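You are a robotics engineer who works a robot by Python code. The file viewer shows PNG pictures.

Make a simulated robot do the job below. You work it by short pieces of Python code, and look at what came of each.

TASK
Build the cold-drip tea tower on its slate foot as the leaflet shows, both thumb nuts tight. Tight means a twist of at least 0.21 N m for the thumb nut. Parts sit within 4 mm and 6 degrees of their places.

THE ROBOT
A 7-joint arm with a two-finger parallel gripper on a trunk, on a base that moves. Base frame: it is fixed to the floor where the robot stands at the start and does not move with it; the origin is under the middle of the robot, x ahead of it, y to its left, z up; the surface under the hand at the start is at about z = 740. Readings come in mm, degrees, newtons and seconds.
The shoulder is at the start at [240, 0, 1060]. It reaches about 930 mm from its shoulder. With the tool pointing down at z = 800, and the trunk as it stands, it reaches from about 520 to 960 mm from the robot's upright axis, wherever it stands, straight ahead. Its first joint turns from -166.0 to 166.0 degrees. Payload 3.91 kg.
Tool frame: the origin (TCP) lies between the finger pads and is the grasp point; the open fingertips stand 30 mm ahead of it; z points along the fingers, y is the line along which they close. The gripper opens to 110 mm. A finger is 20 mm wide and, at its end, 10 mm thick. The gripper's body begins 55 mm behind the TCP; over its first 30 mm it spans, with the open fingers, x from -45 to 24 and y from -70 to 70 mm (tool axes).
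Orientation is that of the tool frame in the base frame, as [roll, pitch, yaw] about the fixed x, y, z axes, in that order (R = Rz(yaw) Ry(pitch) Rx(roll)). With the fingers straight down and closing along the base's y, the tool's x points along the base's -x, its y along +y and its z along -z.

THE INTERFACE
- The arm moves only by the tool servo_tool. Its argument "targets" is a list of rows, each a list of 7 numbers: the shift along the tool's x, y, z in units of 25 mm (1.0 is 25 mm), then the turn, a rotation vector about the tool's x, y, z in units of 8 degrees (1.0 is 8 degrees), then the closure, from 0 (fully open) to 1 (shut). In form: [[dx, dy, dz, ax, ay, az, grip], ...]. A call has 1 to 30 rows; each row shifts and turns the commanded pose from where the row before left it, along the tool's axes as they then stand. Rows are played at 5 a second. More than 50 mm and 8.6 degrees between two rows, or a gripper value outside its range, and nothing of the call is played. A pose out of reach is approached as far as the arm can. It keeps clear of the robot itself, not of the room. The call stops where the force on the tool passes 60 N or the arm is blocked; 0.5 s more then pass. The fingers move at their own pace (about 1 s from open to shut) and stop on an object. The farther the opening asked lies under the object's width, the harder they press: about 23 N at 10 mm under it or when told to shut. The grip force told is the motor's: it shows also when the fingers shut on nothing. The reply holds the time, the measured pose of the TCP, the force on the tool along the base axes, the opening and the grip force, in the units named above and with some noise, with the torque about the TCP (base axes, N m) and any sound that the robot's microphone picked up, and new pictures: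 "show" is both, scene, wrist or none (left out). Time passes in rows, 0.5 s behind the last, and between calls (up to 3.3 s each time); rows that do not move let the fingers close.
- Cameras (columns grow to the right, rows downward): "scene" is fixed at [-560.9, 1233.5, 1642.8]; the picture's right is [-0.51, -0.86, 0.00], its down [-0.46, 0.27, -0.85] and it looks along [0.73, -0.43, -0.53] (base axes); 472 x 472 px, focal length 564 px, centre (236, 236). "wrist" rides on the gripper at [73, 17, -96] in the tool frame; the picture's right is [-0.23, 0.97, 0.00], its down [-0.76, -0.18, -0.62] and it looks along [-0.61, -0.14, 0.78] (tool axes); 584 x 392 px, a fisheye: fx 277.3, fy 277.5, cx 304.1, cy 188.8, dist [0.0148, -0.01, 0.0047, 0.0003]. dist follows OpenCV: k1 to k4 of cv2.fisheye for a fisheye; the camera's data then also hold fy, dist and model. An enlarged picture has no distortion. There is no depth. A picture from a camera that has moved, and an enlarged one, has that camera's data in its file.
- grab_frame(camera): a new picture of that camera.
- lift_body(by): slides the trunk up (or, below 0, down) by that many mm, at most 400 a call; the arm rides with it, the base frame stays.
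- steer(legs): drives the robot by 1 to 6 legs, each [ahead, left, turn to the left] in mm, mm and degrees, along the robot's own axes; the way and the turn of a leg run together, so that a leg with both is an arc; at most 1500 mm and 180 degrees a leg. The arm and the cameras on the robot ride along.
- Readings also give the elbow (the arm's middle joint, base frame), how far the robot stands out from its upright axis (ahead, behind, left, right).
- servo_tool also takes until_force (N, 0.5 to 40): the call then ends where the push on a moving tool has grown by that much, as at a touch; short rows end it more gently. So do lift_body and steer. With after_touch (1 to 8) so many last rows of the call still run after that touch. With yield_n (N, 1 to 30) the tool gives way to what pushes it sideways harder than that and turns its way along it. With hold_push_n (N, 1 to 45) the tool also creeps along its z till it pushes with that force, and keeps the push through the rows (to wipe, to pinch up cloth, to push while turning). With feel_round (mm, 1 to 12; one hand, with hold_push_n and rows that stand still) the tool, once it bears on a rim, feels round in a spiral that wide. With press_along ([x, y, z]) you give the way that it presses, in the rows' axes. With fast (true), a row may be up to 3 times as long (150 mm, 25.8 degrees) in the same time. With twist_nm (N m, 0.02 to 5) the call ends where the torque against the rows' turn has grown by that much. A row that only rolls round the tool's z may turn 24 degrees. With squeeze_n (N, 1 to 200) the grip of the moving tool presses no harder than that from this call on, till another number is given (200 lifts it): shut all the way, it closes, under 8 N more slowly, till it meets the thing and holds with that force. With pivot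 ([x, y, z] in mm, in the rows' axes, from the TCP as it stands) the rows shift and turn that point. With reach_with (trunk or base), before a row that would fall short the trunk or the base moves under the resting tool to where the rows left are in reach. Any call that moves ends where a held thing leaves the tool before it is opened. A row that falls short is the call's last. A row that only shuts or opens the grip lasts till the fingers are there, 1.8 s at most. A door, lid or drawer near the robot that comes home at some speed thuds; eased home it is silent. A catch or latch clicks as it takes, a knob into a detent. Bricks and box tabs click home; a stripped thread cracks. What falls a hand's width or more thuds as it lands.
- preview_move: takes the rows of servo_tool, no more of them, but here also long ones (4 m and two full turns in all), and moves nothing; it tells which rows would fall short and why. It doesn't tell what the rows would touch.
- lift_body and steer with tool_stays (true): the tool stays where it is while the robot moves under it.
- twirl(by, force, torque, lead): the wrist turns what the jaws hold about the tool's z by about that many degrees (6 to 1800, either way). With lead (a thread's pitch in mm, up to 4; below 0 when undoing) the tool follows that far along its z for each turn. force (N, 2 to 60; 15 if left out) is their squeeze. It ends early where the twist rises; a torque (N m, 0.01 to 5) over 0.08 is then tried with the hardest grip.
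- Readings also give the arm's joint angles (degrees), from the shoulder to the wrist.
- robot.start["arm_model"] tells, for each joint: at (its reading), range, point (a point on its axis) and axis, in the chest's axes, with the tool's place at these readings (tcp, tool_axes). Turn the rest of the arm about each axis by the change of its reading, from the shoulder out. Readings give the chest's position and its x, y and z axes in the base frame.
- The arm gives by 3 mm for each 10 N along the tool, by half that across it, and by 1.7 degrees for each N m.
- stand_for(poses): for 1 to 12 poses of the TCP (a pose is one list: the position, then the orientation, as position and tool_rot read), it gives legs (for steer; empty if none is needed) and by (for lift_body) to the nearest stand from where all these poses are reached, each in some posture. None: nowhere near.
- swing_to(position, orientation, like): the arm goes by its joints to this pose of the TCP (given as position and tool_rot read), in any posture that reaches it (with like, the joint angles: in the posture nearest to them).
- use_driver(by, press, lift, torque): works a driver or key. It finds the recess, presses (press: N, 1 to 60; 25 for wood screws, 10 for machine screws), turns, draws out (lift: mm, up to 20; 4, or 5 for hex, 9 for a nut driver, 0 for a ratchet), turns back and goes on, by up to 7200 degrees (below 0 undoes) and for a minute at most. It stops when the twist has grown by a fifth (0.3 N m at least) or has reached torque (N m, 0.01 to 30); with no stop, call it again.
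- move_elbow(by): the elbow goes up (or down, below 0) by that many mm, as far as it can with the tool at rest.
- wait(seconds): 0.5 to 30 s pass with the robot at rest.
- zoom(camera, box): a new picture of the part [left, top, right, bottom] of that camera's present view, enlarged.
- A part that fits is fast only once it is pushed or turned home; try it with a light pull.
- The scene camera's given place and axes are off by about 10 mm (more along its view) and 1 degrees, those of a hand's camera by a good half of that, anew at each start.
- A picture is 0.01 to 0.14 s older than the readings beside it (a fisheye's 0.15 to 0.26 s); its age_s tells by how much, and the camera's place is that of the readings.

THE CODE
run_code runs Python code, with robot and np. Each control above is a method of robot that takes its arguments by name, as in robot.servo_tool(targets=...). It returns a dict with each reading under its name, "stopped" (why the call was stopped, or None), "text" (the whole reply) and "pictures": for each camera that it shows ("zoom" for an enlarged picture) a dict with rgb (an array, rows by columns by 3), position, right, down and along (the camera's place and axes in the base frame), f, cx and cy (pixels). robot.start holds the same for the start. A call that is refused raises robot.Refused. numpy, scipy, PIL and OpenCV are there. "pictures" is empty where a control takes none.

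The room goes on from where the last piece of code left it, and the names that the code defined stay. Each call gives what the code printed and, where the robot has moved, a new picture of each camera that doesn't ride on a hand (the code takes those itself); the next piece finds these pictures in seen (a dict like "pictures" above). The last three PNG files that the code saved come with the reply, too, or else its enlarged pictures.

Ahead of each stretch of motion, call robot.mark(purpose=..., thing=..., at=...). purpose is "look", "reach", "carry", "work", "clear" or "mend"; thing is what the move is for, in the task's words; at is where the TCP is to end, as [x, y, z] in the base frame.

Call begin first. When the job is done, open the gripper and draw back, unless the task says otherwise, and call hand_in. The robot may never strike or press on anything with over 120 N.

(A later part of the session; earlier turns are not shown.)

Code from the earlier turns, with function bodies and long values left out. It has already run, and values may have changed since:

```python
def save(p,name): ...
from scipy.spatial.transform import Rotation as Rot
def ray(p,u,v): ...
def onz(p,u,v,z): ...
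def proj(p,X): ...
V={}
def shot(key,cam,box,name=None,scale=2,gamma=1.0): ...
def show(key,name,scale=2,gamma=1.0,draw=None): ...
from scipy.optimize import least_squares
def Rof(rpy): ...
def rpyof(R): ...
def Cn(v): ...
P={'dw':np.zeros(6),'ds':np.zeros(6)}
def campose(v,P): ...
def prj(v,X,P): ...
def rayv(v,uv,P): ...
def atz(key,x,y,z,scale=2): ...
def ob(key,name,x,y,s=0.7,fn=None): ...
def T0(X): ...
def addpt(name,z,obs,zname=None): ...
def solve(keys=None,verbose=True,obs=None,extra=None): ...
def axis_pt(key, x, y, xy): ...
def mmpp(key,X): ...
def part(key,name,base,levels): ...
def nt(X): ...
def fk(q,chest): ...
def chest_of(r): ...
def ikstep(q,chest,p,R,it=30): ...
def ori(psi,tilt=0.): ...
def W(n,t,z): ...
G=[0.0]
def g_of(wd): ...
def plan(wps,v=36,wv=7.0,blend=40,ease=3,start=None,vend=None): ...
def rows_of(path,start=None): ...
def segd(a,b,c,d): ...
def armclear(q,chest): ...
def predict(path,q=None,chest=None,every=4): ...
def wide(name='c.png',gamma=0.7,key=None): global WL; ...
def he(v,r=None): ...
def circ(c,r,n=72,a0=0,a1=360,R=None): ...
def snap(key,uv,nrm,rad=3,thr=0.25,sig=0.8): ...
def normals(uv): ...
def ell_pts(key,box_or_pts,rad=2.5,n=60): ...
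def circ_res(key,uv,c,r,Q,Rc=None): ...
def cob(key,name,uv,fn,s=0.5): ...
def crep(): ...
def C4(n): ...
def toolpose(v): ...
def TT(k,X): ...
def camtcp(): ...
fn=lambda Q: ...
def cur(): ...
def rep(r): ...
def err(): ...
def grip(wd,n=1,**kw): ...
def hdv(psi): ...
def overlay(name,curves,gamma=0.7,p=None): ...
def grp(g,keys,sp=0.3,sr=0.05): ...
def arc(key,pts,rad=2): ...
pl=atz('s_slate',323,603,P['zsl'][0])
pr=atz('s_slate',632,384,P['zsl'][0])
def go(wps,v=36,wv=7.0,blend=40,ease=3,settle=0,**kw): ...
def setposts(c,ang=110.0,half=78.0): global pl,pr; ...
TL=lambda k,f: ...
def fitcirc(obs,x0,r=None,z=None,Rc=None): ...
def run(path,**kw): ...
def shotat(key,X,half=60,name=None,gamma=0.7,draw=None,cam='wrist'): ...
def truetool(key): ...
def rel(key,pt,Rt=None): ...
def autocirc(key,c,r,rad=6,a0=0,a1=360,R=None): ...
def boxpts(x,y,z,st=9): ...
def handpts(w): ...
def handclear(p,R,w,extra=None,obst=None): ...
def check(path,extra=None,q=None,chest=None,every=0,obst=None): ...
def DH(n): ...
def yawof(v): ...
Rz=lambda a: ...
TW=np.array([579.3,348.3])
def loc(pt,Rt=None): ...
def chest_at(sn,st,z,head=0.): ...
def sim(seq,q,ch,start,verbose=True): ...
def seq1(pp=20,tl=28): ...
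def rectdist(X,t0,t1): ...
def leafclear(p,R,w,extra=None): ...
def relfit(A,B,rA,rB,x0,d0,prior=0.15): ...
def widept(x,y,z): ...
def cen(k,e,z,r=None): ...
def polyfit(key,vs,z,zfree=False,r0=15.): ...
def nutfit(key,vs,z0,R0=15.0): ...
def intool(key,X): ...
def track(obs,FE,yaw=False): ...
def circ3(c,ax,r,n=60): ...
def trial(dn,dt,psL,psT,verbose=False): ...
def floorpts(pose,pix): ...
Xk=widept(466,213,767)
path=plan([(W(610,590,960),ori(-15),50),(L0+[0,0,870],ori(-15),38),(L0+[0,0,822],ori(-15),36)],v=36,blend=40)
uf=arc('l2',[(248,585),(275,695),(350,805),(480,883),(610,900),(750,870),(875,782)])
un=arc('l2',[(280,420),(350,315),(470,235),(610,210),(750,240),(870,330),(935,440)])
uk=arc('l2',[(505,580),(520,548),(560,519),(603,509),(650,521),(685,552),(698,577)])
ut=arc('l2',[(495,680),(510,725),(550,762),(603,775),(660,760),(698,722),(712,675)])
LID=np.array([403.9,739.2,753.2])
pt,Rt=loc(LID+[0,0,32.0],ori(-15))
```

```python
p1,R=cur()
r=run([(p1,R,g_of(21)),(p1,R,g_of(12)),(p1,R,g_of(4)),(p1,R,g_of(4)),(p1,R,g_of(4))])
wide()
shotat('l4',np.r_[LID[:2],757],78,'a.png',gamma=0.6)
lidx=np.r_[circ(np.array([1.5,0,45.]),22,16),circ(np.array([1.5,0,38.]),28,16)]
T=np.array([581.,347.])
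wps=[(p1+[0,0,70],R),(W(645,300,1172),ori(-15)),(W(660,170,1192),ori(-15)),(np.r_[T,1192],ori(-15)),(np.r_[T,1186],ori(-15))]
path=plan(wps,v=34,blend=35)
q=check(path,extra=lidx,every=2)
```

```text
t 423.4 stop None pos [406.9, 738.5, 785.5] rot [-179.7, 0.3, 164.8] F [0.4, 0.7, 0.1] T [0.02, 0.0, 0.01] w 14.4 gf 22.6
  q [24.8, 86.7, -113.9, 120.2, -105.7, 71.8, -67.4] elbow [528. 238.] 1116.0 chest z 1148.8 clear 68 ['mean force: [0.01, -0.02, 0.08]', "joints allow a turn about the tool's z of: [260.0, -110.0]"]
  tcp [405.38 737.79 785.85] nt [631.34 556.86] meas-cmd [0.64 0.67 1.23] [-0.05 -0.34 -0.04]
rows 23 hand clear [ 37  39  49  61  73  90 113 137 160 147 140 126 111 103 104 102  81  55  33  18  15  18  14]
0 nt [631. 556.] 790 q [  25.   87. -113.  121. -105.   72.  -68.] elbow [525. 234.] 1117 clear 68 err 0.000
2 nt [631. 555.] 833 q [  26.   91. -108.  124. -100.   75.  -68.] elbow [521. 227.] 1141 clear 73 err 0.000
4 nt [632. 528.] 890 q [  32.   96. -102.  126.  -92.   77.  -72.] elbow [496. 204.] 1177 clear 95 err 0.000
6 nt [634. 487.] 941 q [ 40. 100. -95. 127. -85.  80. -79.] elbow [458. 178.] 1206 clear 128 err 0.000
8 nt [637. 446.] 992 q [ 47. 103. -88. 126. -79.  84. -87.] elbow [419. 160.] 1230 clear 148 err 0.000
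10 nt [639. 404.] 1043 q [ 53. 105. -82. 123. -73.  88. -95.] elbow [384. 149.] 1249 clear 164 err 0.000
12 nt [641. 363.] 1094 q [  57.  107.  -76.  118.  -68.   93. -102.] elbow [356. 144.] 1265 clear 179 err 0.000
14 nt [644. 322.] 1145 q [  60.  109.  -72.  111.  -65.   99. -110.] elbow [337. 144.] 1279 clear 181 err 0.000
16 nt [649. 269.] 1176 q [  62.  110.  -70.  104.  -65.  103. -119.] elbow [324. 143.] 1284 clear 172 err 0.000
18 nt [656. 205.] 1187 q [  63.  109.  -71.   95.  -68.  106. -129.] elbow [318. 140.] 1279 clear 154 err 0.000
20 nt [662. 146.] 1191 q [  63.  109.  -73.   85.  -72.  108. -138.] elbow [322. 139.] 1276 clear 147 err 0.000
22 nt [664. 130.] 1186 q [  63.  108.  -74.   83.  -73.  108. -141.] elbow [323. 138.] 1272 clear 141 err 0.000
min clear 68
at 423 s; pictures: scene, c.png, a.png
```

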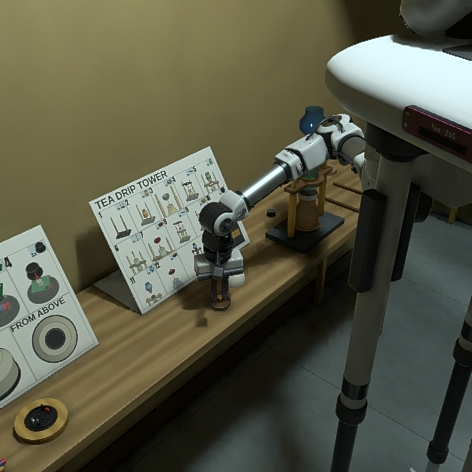

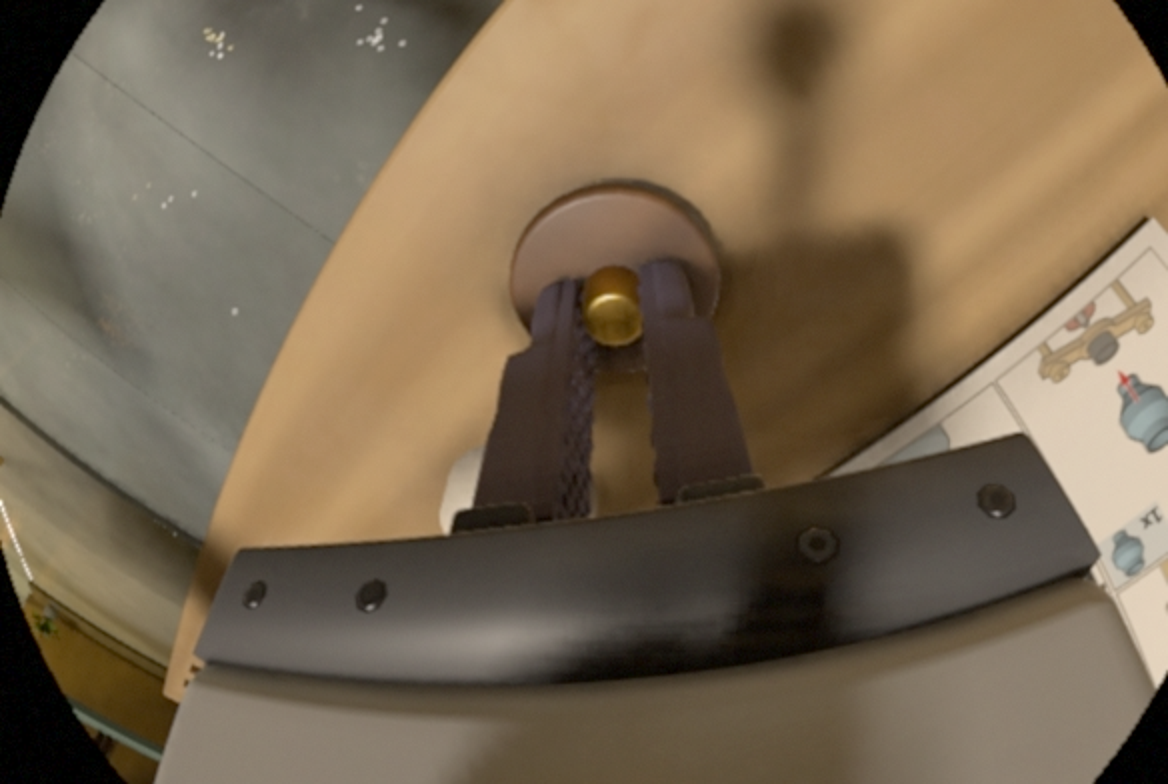

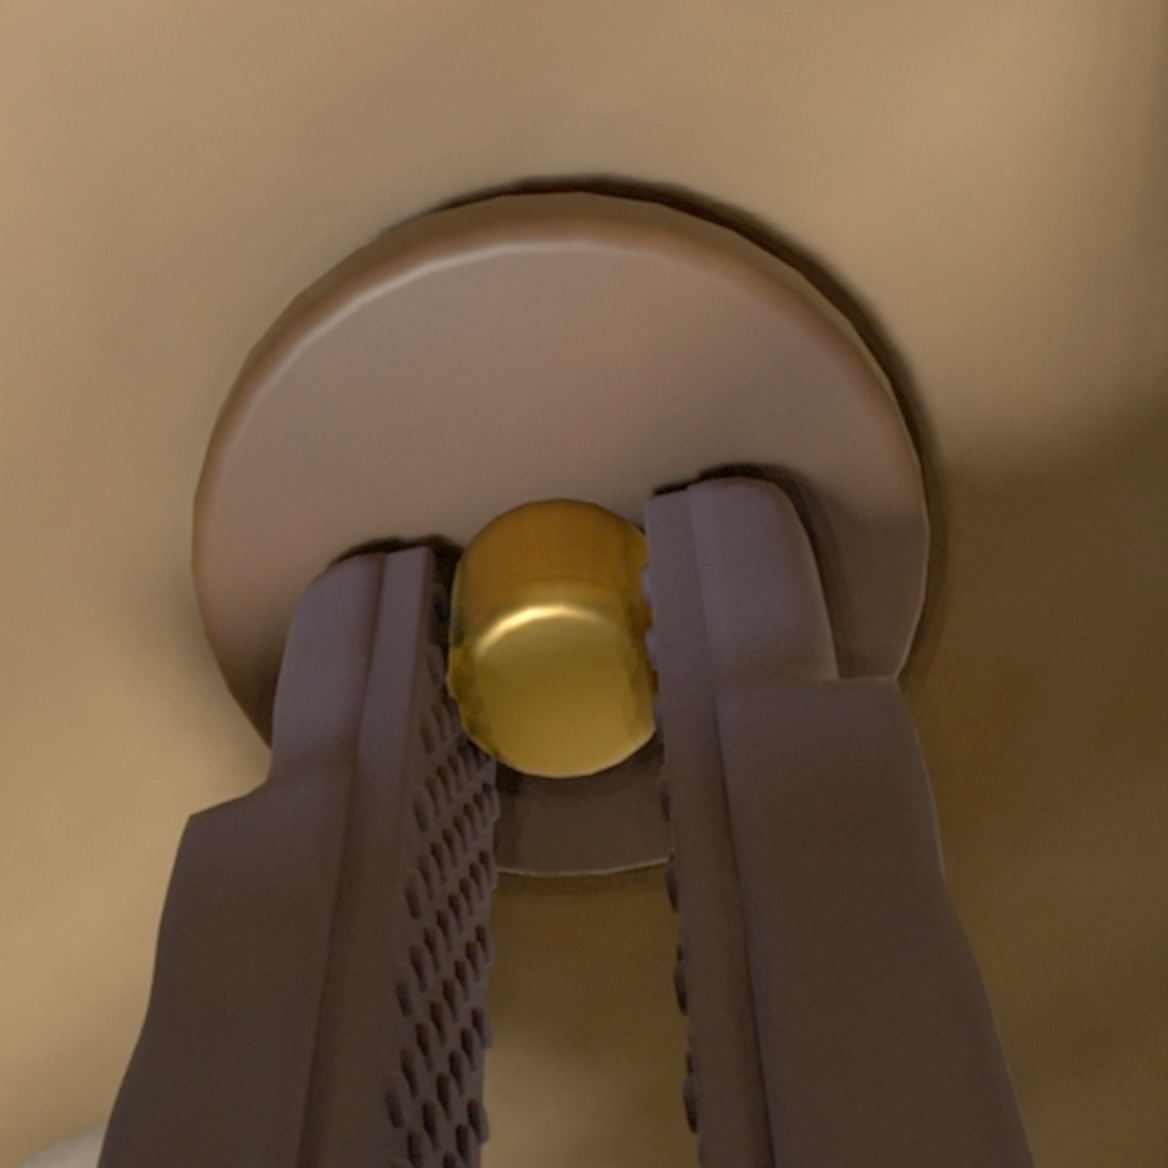

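```python
pv=robot.preview_move(targets=rows_of(path));print(pv['text'][:400])
robot.mark(purpose='carry',thing='brown lid',at=[581.,347.,1162.])
r=run(path+[path[-1]]*2)
wide()
shotat('l5',np.r_[TW,1135],85,'a.png',gamma=0.6)
shotat('l5s',np.r_[TW,1135],22,'b.png',cam='scene',gamma=0.6)
```

```text
every row is in reach
t 428.6 stop None pos [583.0, 349.3, 1187.6] rot [-179.9, 0.2, 165.1] F [0.1, -0.5, -0.6] T [0.02, -0.01, -0.02] w 14.5 gf 23.2
  q [62.0, 107.6, -72.6, 82.4, -74.0, 108.7, -140.7] elbow [330. 137.] 1266.4 chest z 1147.2 clear 142 ['mean force: [-0.09, 0.13, -0.53]', "joints allow a turn about the tool's z of: [320.0, -30.0]"]
  tcp [ 583.94  348.49 1187.81] nt [667.46 130.09] meas-cmd [2.94 1.49 1.81] [-0.1  -0.13  0.03]
at 429 s; pictures: scene, c.png, a.png, b.png
```

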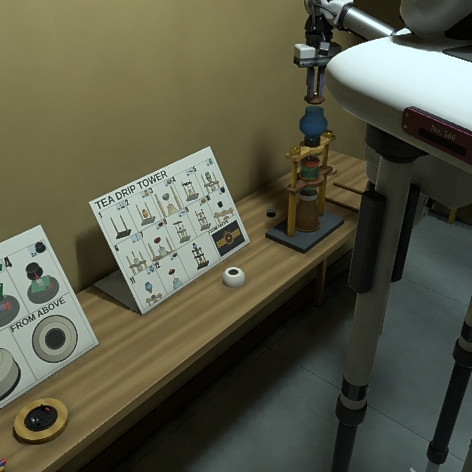

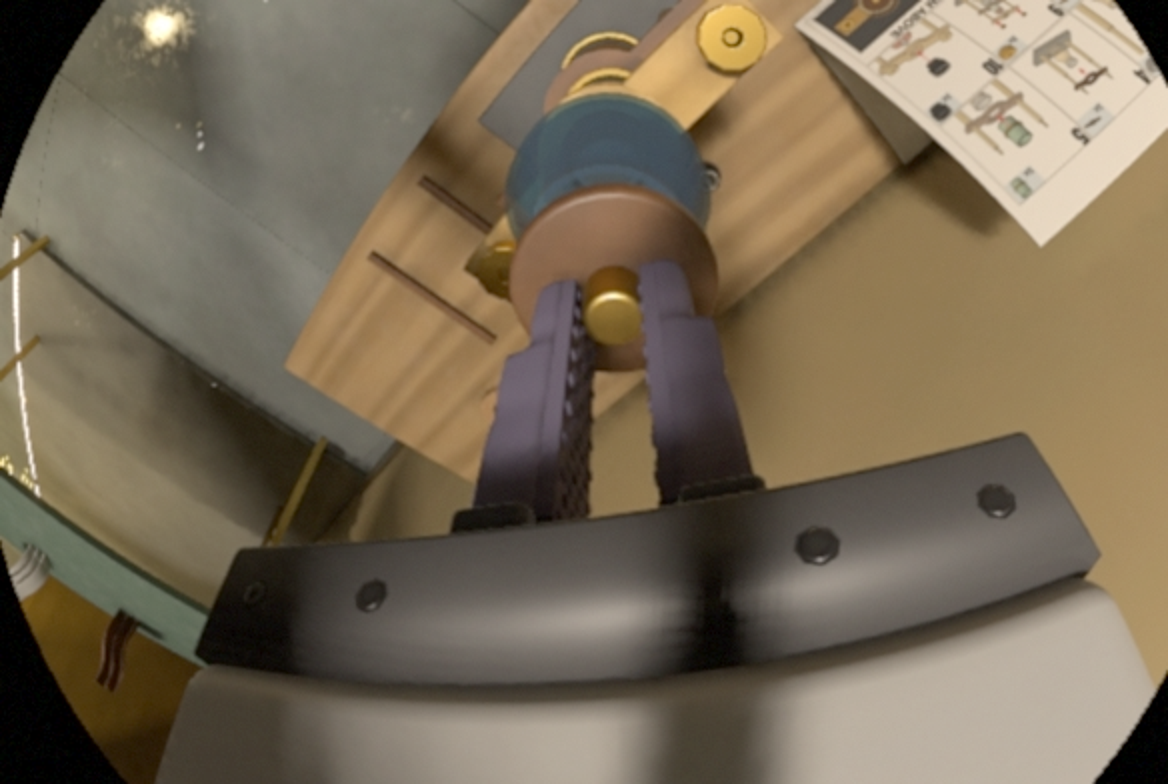

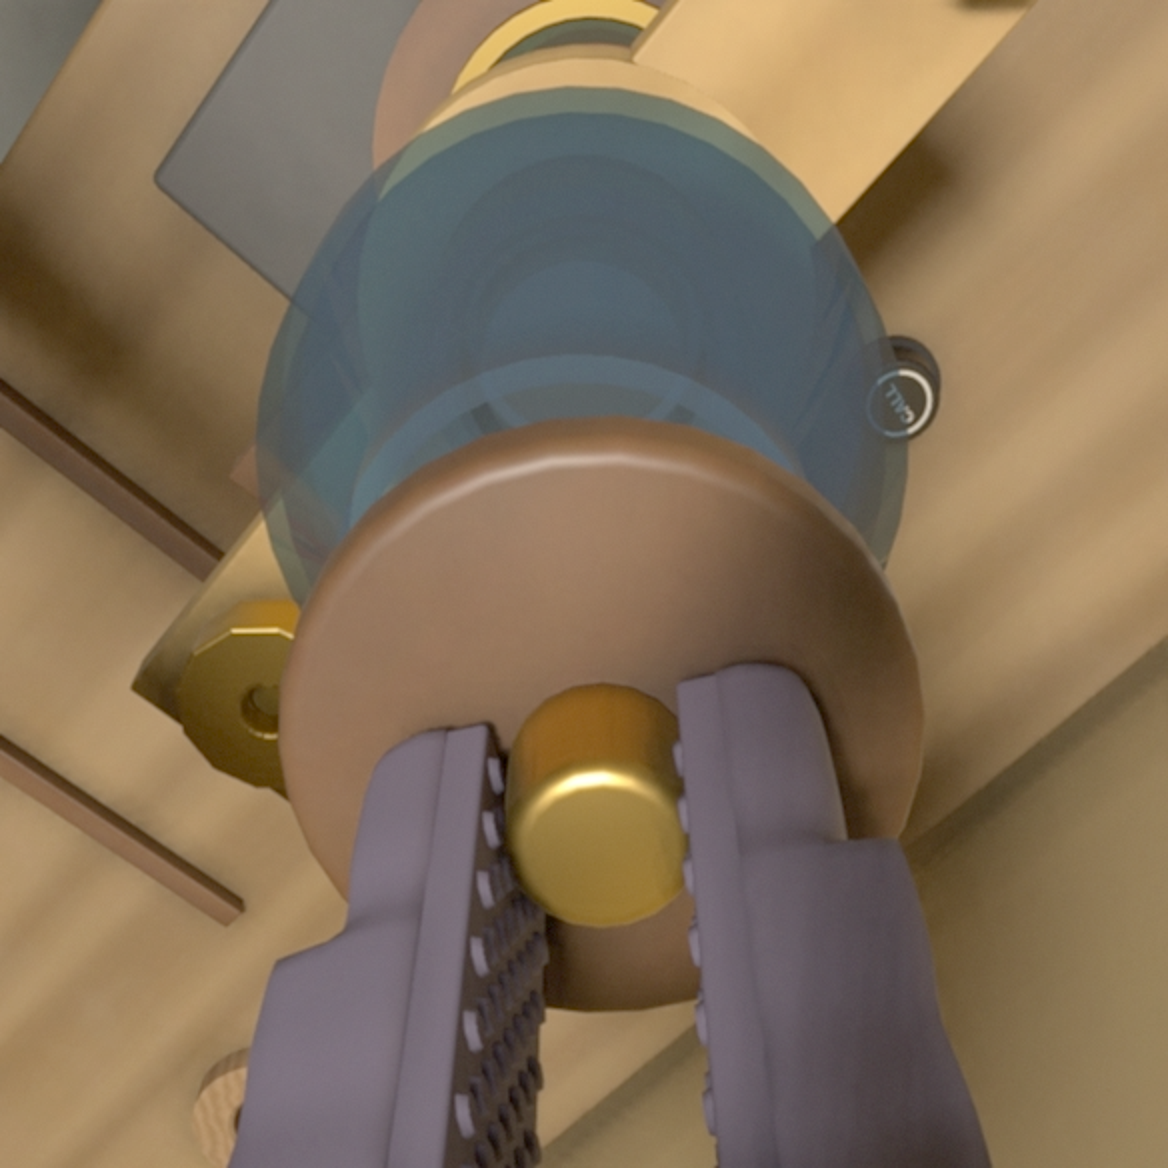

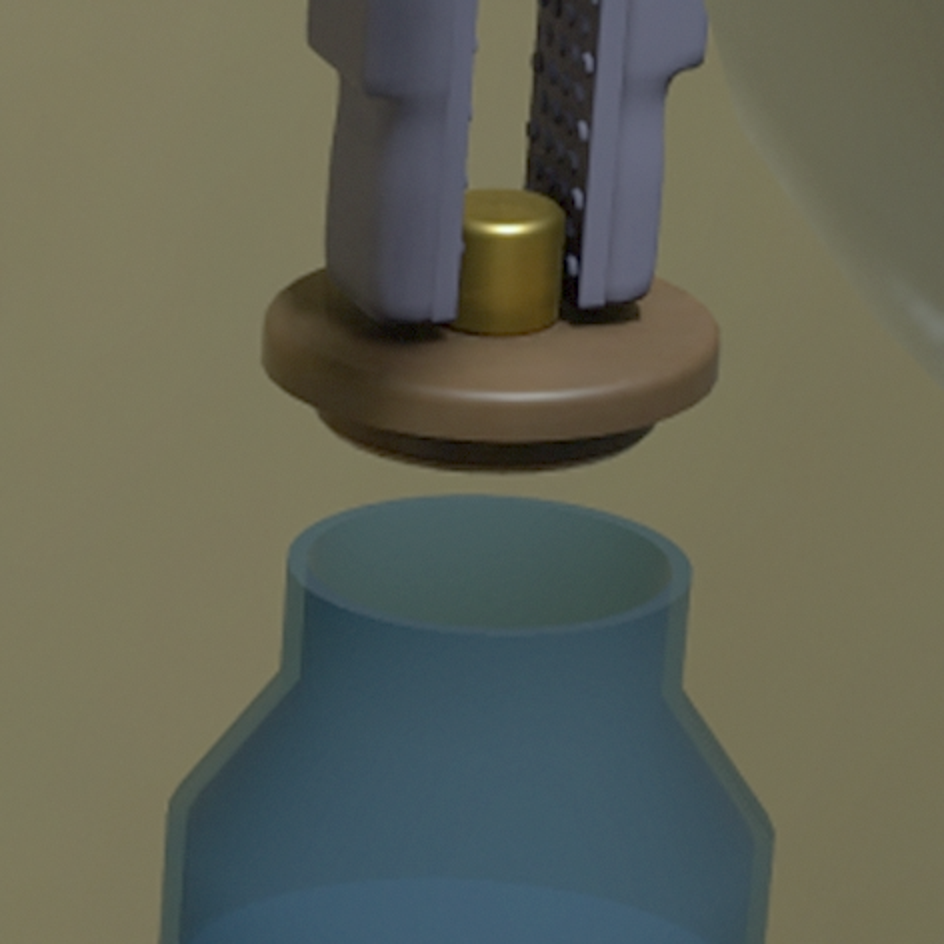

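```python
def lidfit(key,near,far,kbase,ktop,x0,tilt=True):
    obs=[(arc(key,near,2.5),-5.7,27.7)]+[(arc(key,f,2.5),-0.9,27.7) for f in far]+[(arc(key,kbase),0,7.9),(arc(key,ktop),13.3,7.88)]
    def res(x):
        Rl=Rot.from_rotvec(np.radians([x[3],x[4],0])).as_matrix() if tilt else np.eye(3)
        return np.concatenate([circ_res(key,uv,x[:3]+Rl@[0,0,dz],r_,P,Rl) for uv,dz,r_ in obs])
    s=least_squares(res,np.r_[x0,0,0],loss='soft_l1',f_scale=0.5);Rl=Rot.from_rotvec(np.radians([s.x[3],s.x[4],0])).as_matrix()
    pt_,Rt_=toolpose(V[key]);print(key,s.x,'tool',intool(key,s.x[:3]),'axis in tool',np.degrees(Rl[:,2]@Rt_)[:2],'rms %.2f'%np.sqrt(np.mean(s.fun**2)));return s.x,Rl
a4,R4=lidfit('l4',[(222,410),(295,298),(410,222),(500,196),(580,192),(700,222),(810,285),(890,385)],[[(193,570),(210,650),(240,710),(270,745)],[(502,871),(560,875),(620,870),(665,860)],[(928,550),(922,610),(902,670)]],[(465,553),(490,522),(525,503),(560,498),(600,506),(640,528)],[(470,735),(510,767),(560,778),(610,767),(650,738)],[404,739,753])
a5,R5=lidfit('l5',[(305,605),(375,505),(470,443),(600,415),(730,440),(830,505),(900,605)],[[(279,740),(292,810),(318,860),(345,900)],[(550,1007),(600,1011),(650,1008),(695,1000)],[(923,720),(918,780),(903,830)]],[(520,735),(545,702),(575,687),(603,683),(640,690),(675,715)],[(520,885),(555,915),(603,927),(650,916),(682,890)],[582,349,1155])
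ug=arc('l5',[(352,505),(385,450),(440,400),(510,365),(580,353),(660,366),(730,402),(785,455)],2.5)
ub=arc('l5',[(345,215),(400,155),(470,112),(580,87),(690,108),(770,155),(825,215)],2.5)
print('scene disc',axis_pt('l5s',262,345,TW),axis_pt('l5s',721,360,TW),'rim',axis_pt('l5s',287,562,TW),axis_pt('l5s',693,574,TW),'spigot',axis_pt('l5s',315,402,TW),axis_pt('l5s',656,422,TW))
for z in(1121,1122,1123,1124,1125):
    fitcirc([('l5',ug)],[581,347,z,25.1],z=z,r=25.1);fitcirc([('l5',ub)],[581,347,z,38],z=z-55,r=37.8)
```

```text
l4 [403.38 738.01 753.2   -0.47  -1.01] tool [ 2.19 -0.14 32.64] axis in tool [ 0.74 -0.12] rms 0.76
l5 [ 581.88  348.72 1155.1     0.24   -0.37] tool [ 2.13 -0.28 32.7 ] axis in tool [ 0.14 -0.38] rms 0.74
scene disc (np.float64(1150.2965843691009), array(26.57)) (np.float64(1150.5013923278925), array(-29.14)) rim (np.float64(1122.8486532324541), array(22.)) (np.float64(1123.3464563431937), array(-27.73)) spigot (np.float64(1143.2885241567742), array(19.72)) (np.float64(1142.3475838271352), array(-21.86))
   fit [ 581.98  346.47 1121.     25.1 ] rms 0.31 n 29
   fit [ 581.63  346.74 1066.     37.8 ] rms 0.18 n 25
   fit [ 581.75  346.61 1122.     25.1 ] rms 0.29 n 29
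   fit [ 581.49  346.79 1067.     37.8 ] rms 0.17 n 25
   fit [ 581.51  346.76 1123.     25.1 ] rms 0.35 n 29
   fit [ 581.35  346.84 1068.     37.8 ] rms 0.18 n 25
   fit [ 581.27  346.91 1124.     25.1 ] rms 0.45 n 29
   fit [ 581.21  346.89 1069.     37.8 ] rms 0.23 n 25
   fit [ 581.04  347.06 1125.     25.1 ] rms 0.58 n 29
   fit [ 581.06  346.94 1070.     37.8 ] rms 0.28 n 25
at 429 s; pictures: none, as the robot has not moved
```

```python
p,R=cur()
pt=p+[-0.45,-1.7,-14.5]
r=go([(pt+[0,0,6],R),(pt,R)],v=5,blend=2,ease=1,settle=2,until_force=3)
wide()
shotat('l6',np.r_[TW,1125],95,'a.png',gamma=0.6)
shotat('l6s',np.r_[TW,1130],18,'b.png',cam='scene',gamma=0.6)
```

```text
t 430.0 stop None pos [582.7, 347.7, 1173.6] rot [180.0, 0.2, 165.1] F [0.7, 0.8, 0.2] T [-0.03, 0.01, 0.04] w 14.5 gf 23.6
  q [62.7, 106.5, -73.3, 83.9, -74.8, 107.6, -140.4] elbow [327. 133.] 1260.5 chest z 1147.2 clear 128 ['mean force: [-0.31, -0.16, -0.78]', "joints allow a turn about the tool's z of: [320.0, -30.0]"]
  tcp [ 582.    346.42 1172.97] nt [664.94 128.79] meas-cmd [1.45 1.12 1.47] [ 0.04 -0.17  0.2 ]
at 430 s; pictures: scene, c.png, a.png, b.png
```

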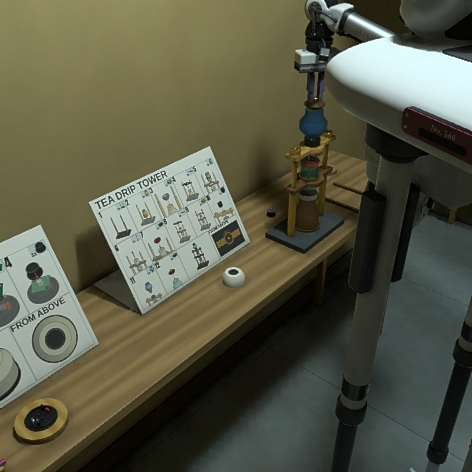

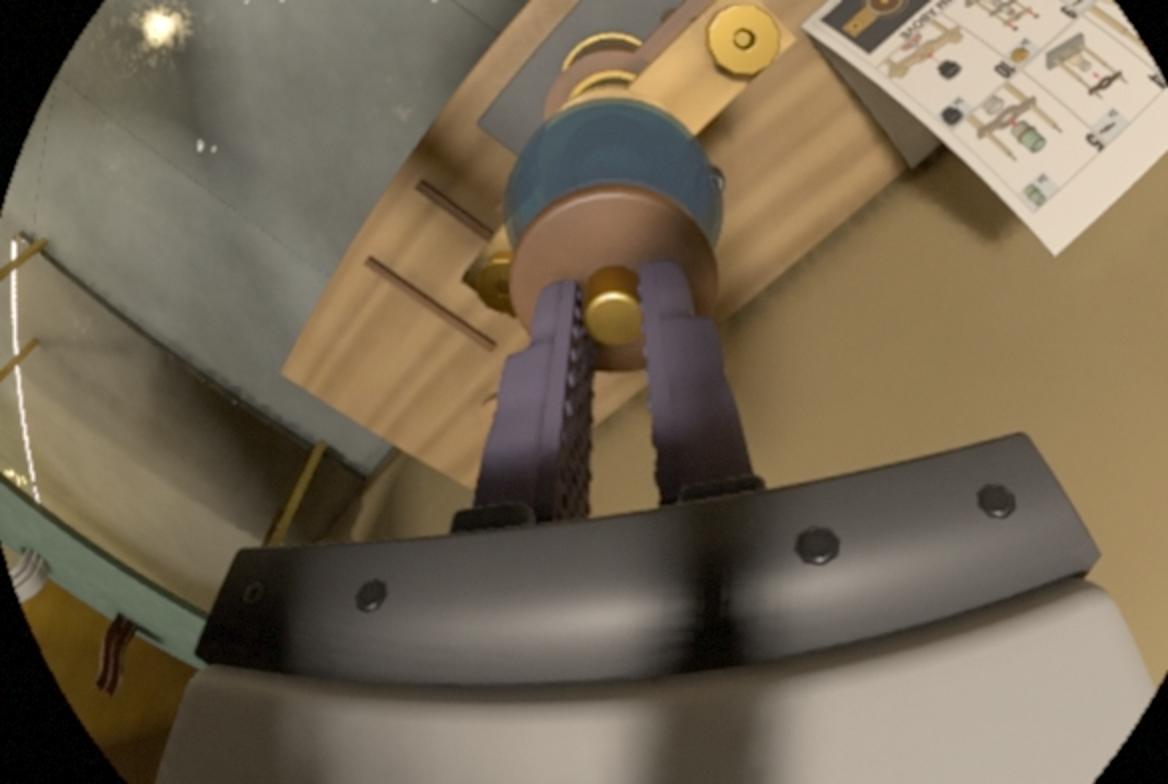

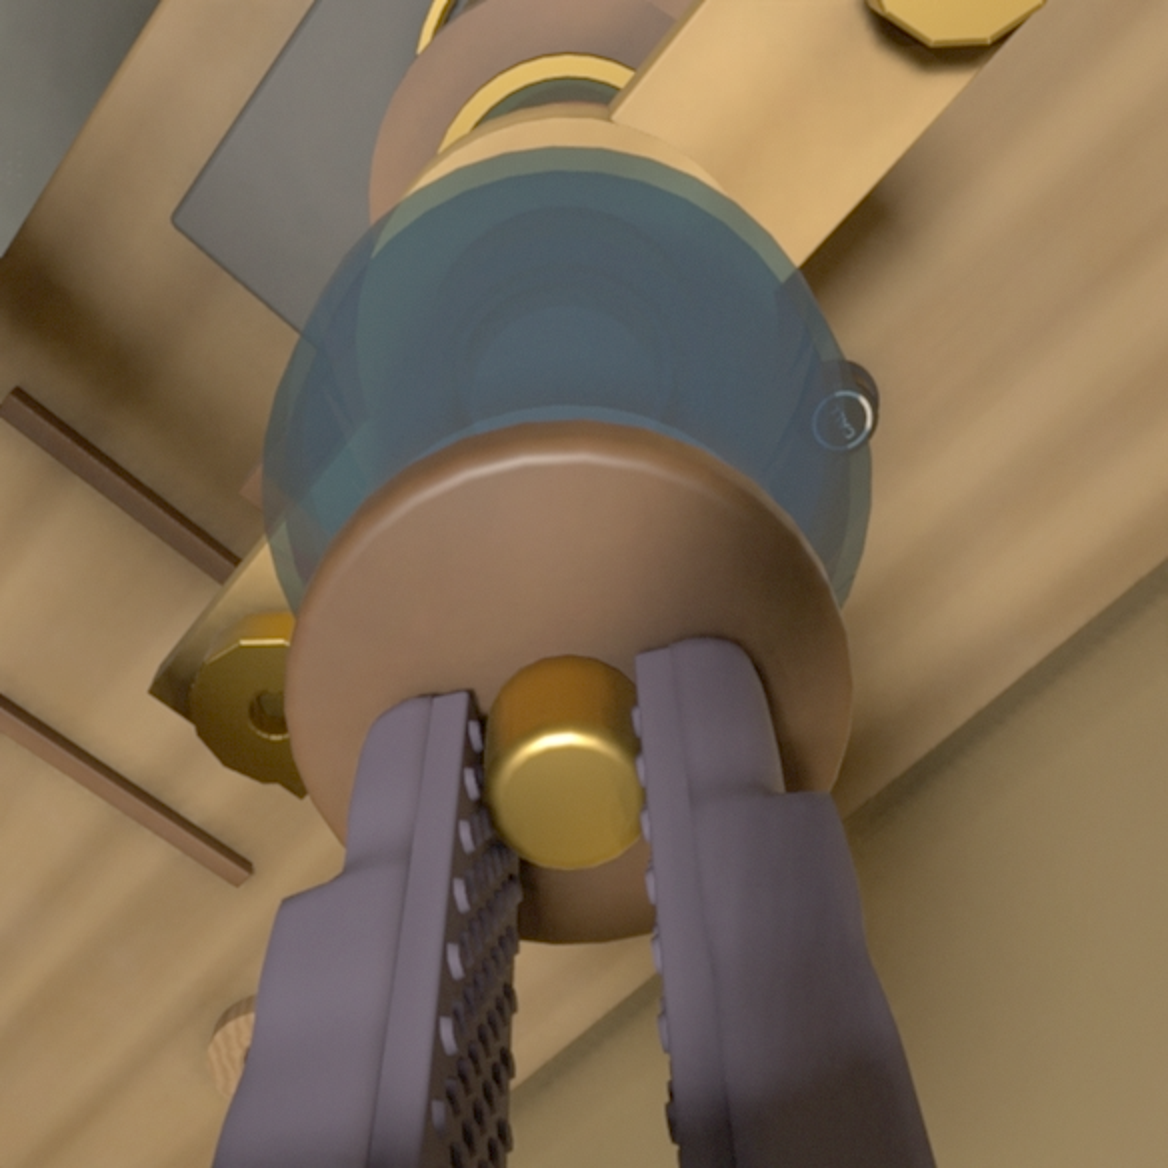

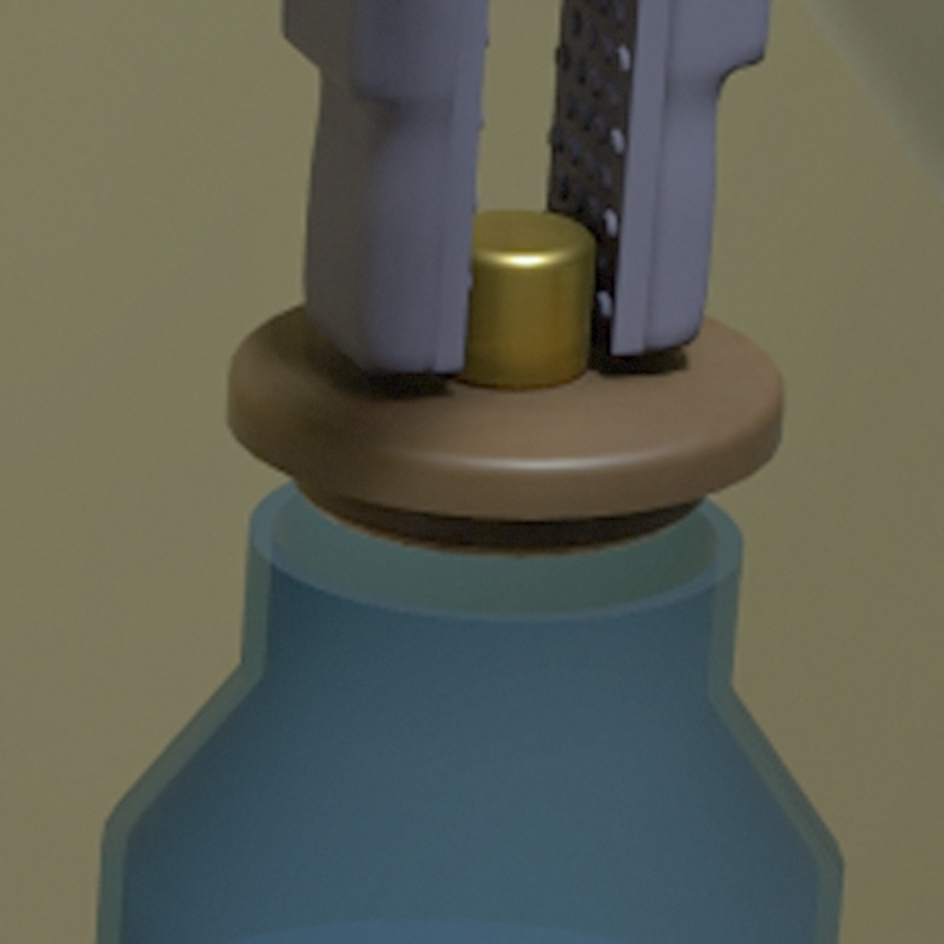

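```python
print('scene disc',axis_pt('l6s',227,400,TW),axis_pt('l6s',784,415,TW),'rim',axis_pt('l6s',249,530,TW),axis_pt('l6s',744,548,TW))
pt_,Rt_=toolpose(V['l6']);lc=pt_+Rt_@intool('l5',a5[:3]);print(lc)
ub=arc('l6',[(345,260),(400,203),(470,165),(565,146),(660,162),(740,205),(795,262)],2.5)
for dz in(16.3,17.3,18.3):
    b=fitcirc([('l6',ub)],[581,347,0,38],z=lc[2]-dz-55,r=37.8);print(b[:2]-lc[:2])
```

```text
scene disc (np.float64(1136.578155869178), array(24.92)) (np.float64(1137.2187258999697), array(-30.62)) rim (np.float64(1123.0805349648253), array(21.97)) (np.float64(1123.2243917969513), array(-27.67))
[ 579.96  346.72 1140.26]
   fit [ 579.71  347.07 1068.96   37.8 ] rms 0.24 n 30
[-0.25  0.36]
   fit [ 579.84  347.01 1067.96   37.8 ] rms 0.18 n 30
[-0.12  0.29]
   fit [ 579.98  346.95 1066.96   37.8 ] rms 0.16 n 30
[0.02 0.23]
at 430 s; pictures: none, as the robot has not moved
```

```python
p,R=cur()
zs=[1,2.2,3.4,4.6,5.8,7,8.2,9.2,10.2,11.1,12,12.9,13.8,14.7]
r=run([(p+[0,0,-z],R,G[0]) for z in zs],until_force=3)
print('went',p[2]-cur()[0][2])
wide()
shotat('l7s',np.r_[TW,1120],24,'b.png',cam='scene',gamma=0.6)
```

```text
t 433.2 stop stopped in row 14: the force on the tool changed by as much as was asked; the commanded pose now lies on the row's line, as far along as the tool got pos [582.6, 348.5, 1162.3] rot [180.0, 0.2, 165.1] F [0.0, 1.4, 0.0] T [0.03, 0.01, 0.04] w 14.5 gf 23.1
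  q [63.4, 106.0, -74.7, 85.5, -74.7, 105.8, -140.1] elbow [319. 134.] 1261.4 chest z 1150.5 clear 117 ["joints allow a turn about the tool's z of: [320.0, -30.0]", "stopped in row 14: the force on the tool changed by as much as was asked; the commanded pose now lies on the row's line, as far along as the tool got"]
  tcp [ 581.84  346.87 1161.94] nt [664.94 129.27] meas-cmd [1.29 1.57 0.  ] [ 0.02 -0.13  0.18]
went 9.558637107755203
at 433 s; pictures: scene, c.png, b.png
```

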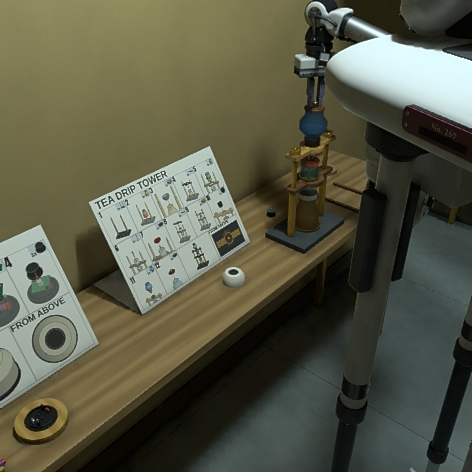

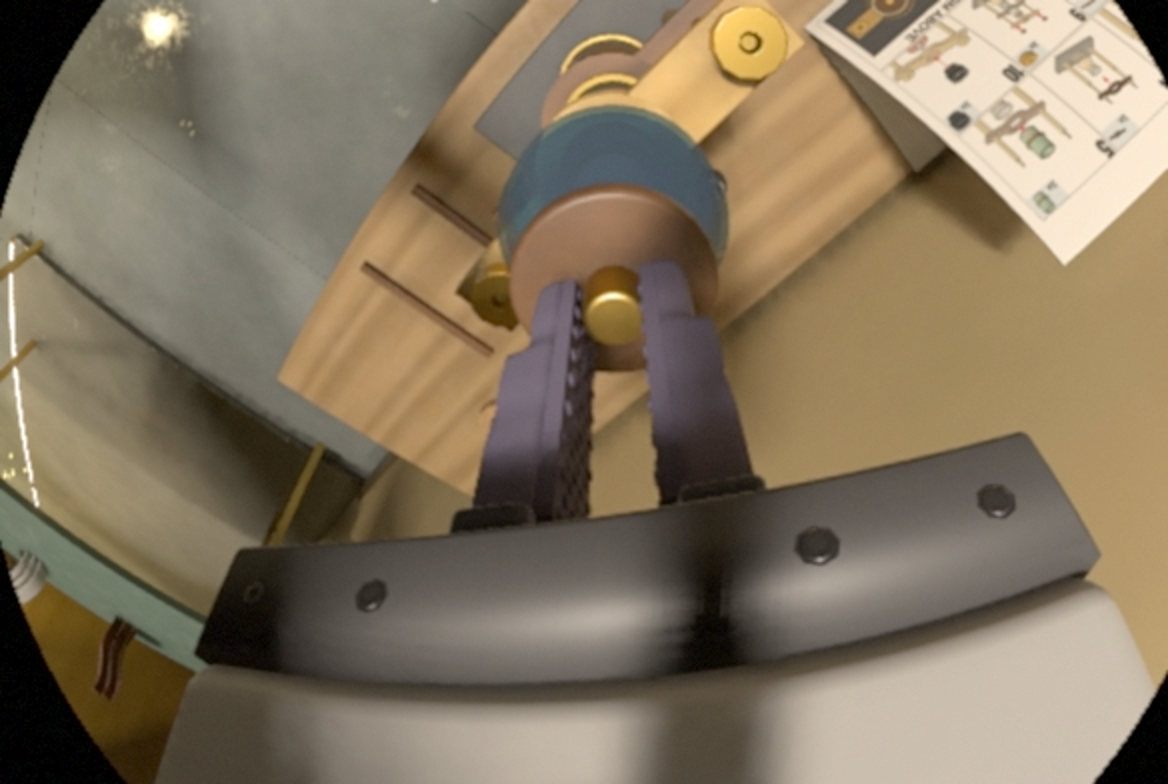

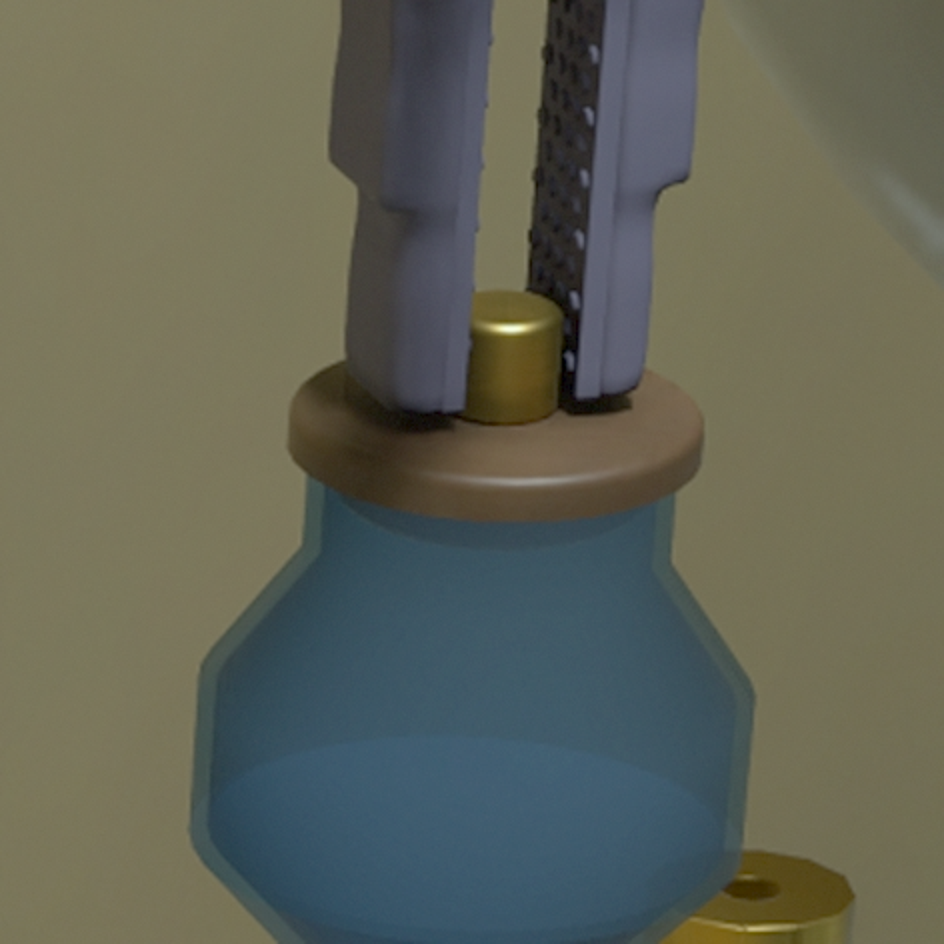

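```python
print('disc',axis_pt('l7s',288,435,TW),axis_pt('l7s',705,448,TW))
p,R=cur();E=W(560,290,1200)
robot.mark(purpose='clear',thing='brown lid',at=[float(v) for v in E])
r=grip(36,2)
assert r['gripper_width']>30 and not r['stopped']
path=plan([(p+[0,0,34],R,44),(E,R,110)],v=24,blend=10,ease=2.5)
check(path,every=0)
r=run(path+[path[-1]]*2)
wide()
shotat('f1',np.r_[TW,1040],48,'a.png',cam='scene',gamma=0.65)
shotat('f2',np.r_[TW,850],52,'b.png',cam='scene',gamma=0.65)
```

```text
disc (np.float64(1124.3427368815815), array(24.81)) (np.float64(1124.804127233674), array(-30.89))
t 434.2 stop None pos [582.6, 348.5, 1162.3] rot [180.0, 0.2, 165.1] F [0.1, -0.4, 0.2] T [-0.02, 0.0, 0.02] w 36.3 gf 0.0
  q [63.4, 106.0, -74.6, 85.6, -74.7, 105.8, -140.0] elbow [319. 134.] 1261.4 chest z 1150.5 clear 117 ['mean force: [-0.2, 0.13, 0.47]', "joints allow a turn about the tool's z of: [320.0, -30.0]"]
  tcp [ 581.85  346.85 1161.86] nt [664.94 129.25] meas-cmd [ 1.3   1.55 -0.08] [ 0.01 -0.14  0.18]
rows 12 hand clear [  8  22  38  39  46  58  73  90 108 127 139 143]
min clear 122
t 437.1 stop None pos [431.9, 465.5, 1197.8] rot [-179.8, 0.2, 165.1] F [-0.4, -0.1, -0.4] T [-0.01, 0.0, 0.0] w 109.0 gf 0.0
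  q [73.8, 110.1, -60.4, 116.8, -58.0, 105.1, -113.8] elbow [249. 138.] 1292.6 chest z 1151.2 clear 218 ['mean force: [-0.06, 0.2, -0.28]', "joints allow a turn about the tool's z of: [20.0, -60.0]"]
  tcp [ 429.92  463.12 1197.95] nt [561.38 290.11] meas-cmd [ 1.26  0.57 -2.05] [-0.04 -0.11  0.06]
at 437 s; pictures: scene, c.png, a.png, b.png
```

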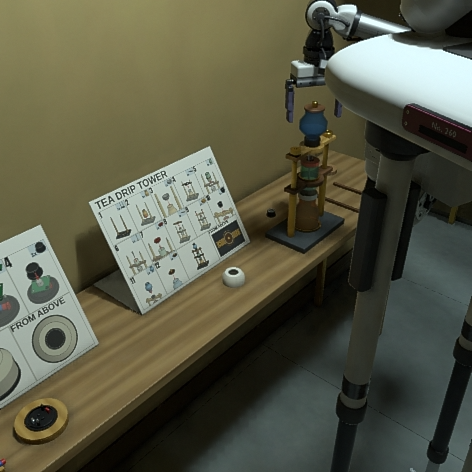

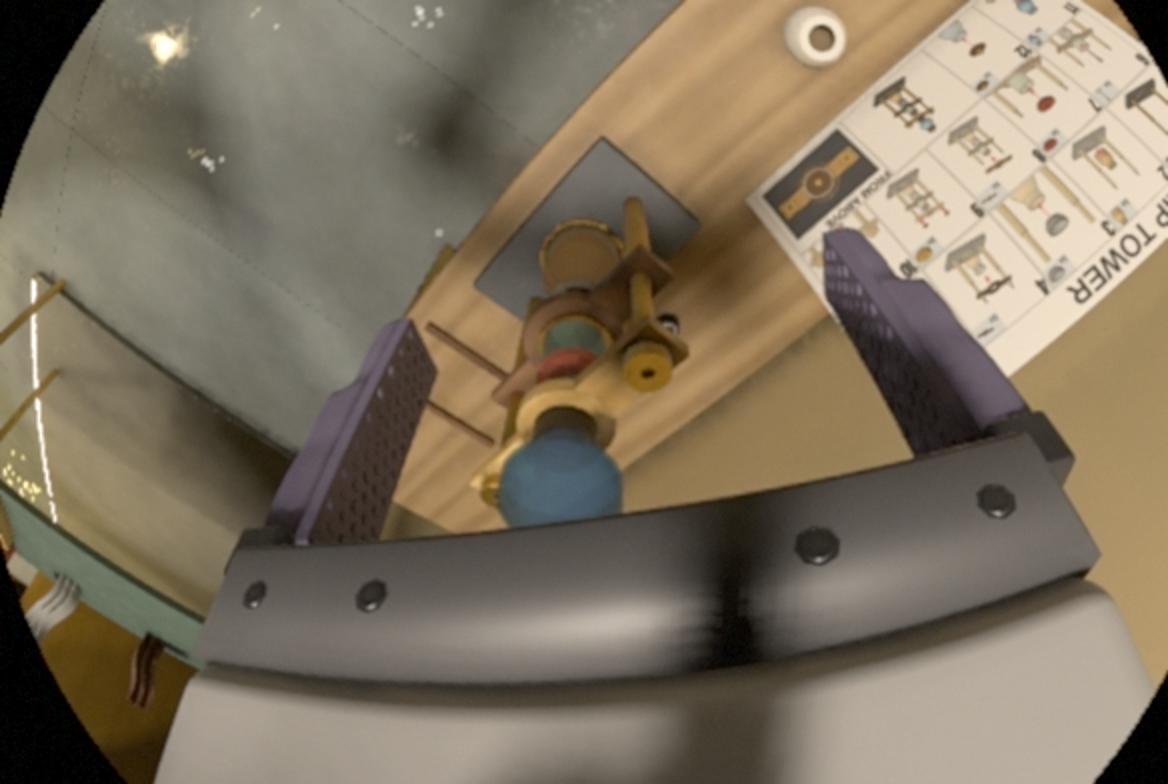

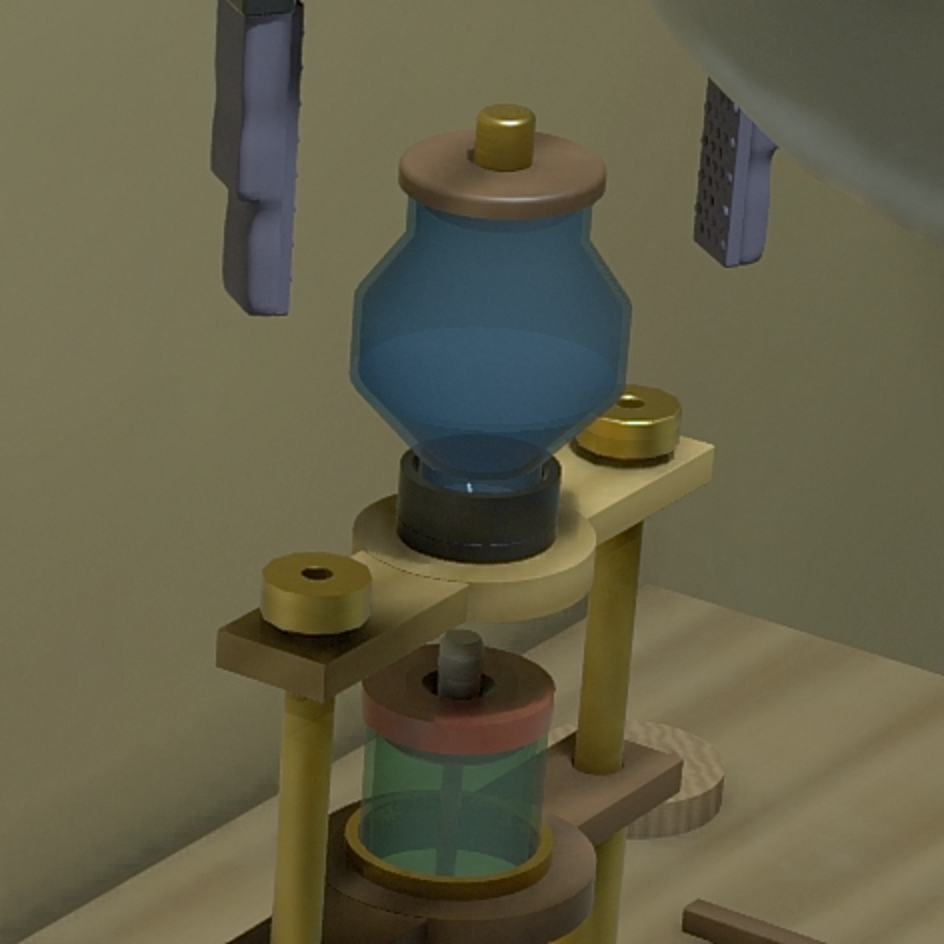

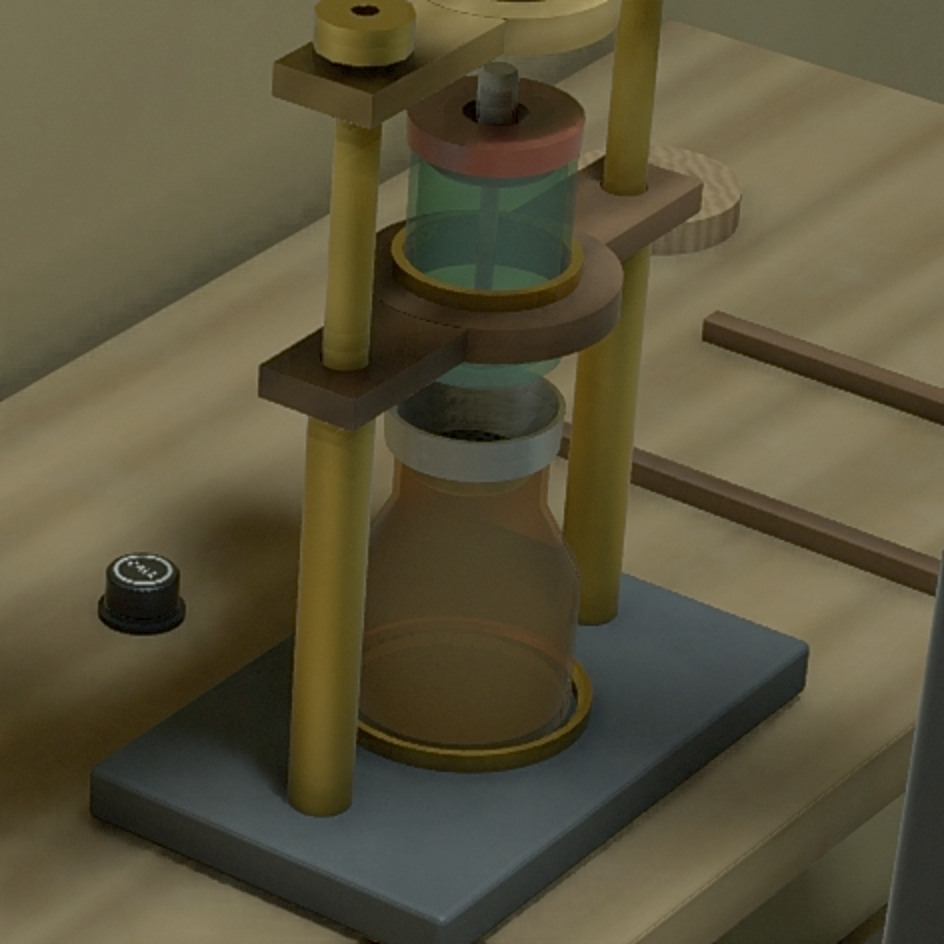

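```python
def ctr(key,a,b):
    u=axis_pt(key,*a,TW);v=axis_pt(key,*b,TW);return 'z %.1f centre %.1f dia %.1f'%((u[0]+v[0])/2,(u[1]+v[1])/2,u[1]-v[1])
for nm,k,a,b in [('lid','f1',(399,175),(607,180)),('globe','f1',(351,335),(631,342)),('cup','f1',(398,500),(559,505)),('light ring','f1',(353,537),(596,543)),('red lid','f1',(363,695),(555,700)),('green collar','f1',(344,835),(553,842)),('strainer','f2',(385,425),(564,432)),('carafe neck','f2',(393,480),(550,486))]:
    print(nm,ctr(k,a,b))
print('nut tops',axis_pt('f1',317,573,pl),axis_pt('f1',630,403,pr))
shotat('f3',np.r_[TW,830],48,'a.png',gamma=0.6)
shotat('f4',np.r_[TW,960],62,'b.png',gamma=0.6)
```

```text
lid z 1125.1 centre -3.0 dia 55.5
globe z 1079.7 centre -2.6 dia 76.0
cup z 1031.3 centre -2.3 dia 44.5
light ring z 1020.3 centre -1.8 dia 67.3
red lid z 971.9 centre -0.5 dia 54.1
green collar z 927.5 centre -0.1 dia 59.8
strainer z 866.0 centre 0.1 dia 56.7
carafe neck z 846.1 centre -0.1 dia 50.0
nut tops (np.float64(1036.4932924277668), array(-2.08)) (np.float64(1036.0754920891545), array(-2.))
at 437 s; pictures: a.png, b.png
```

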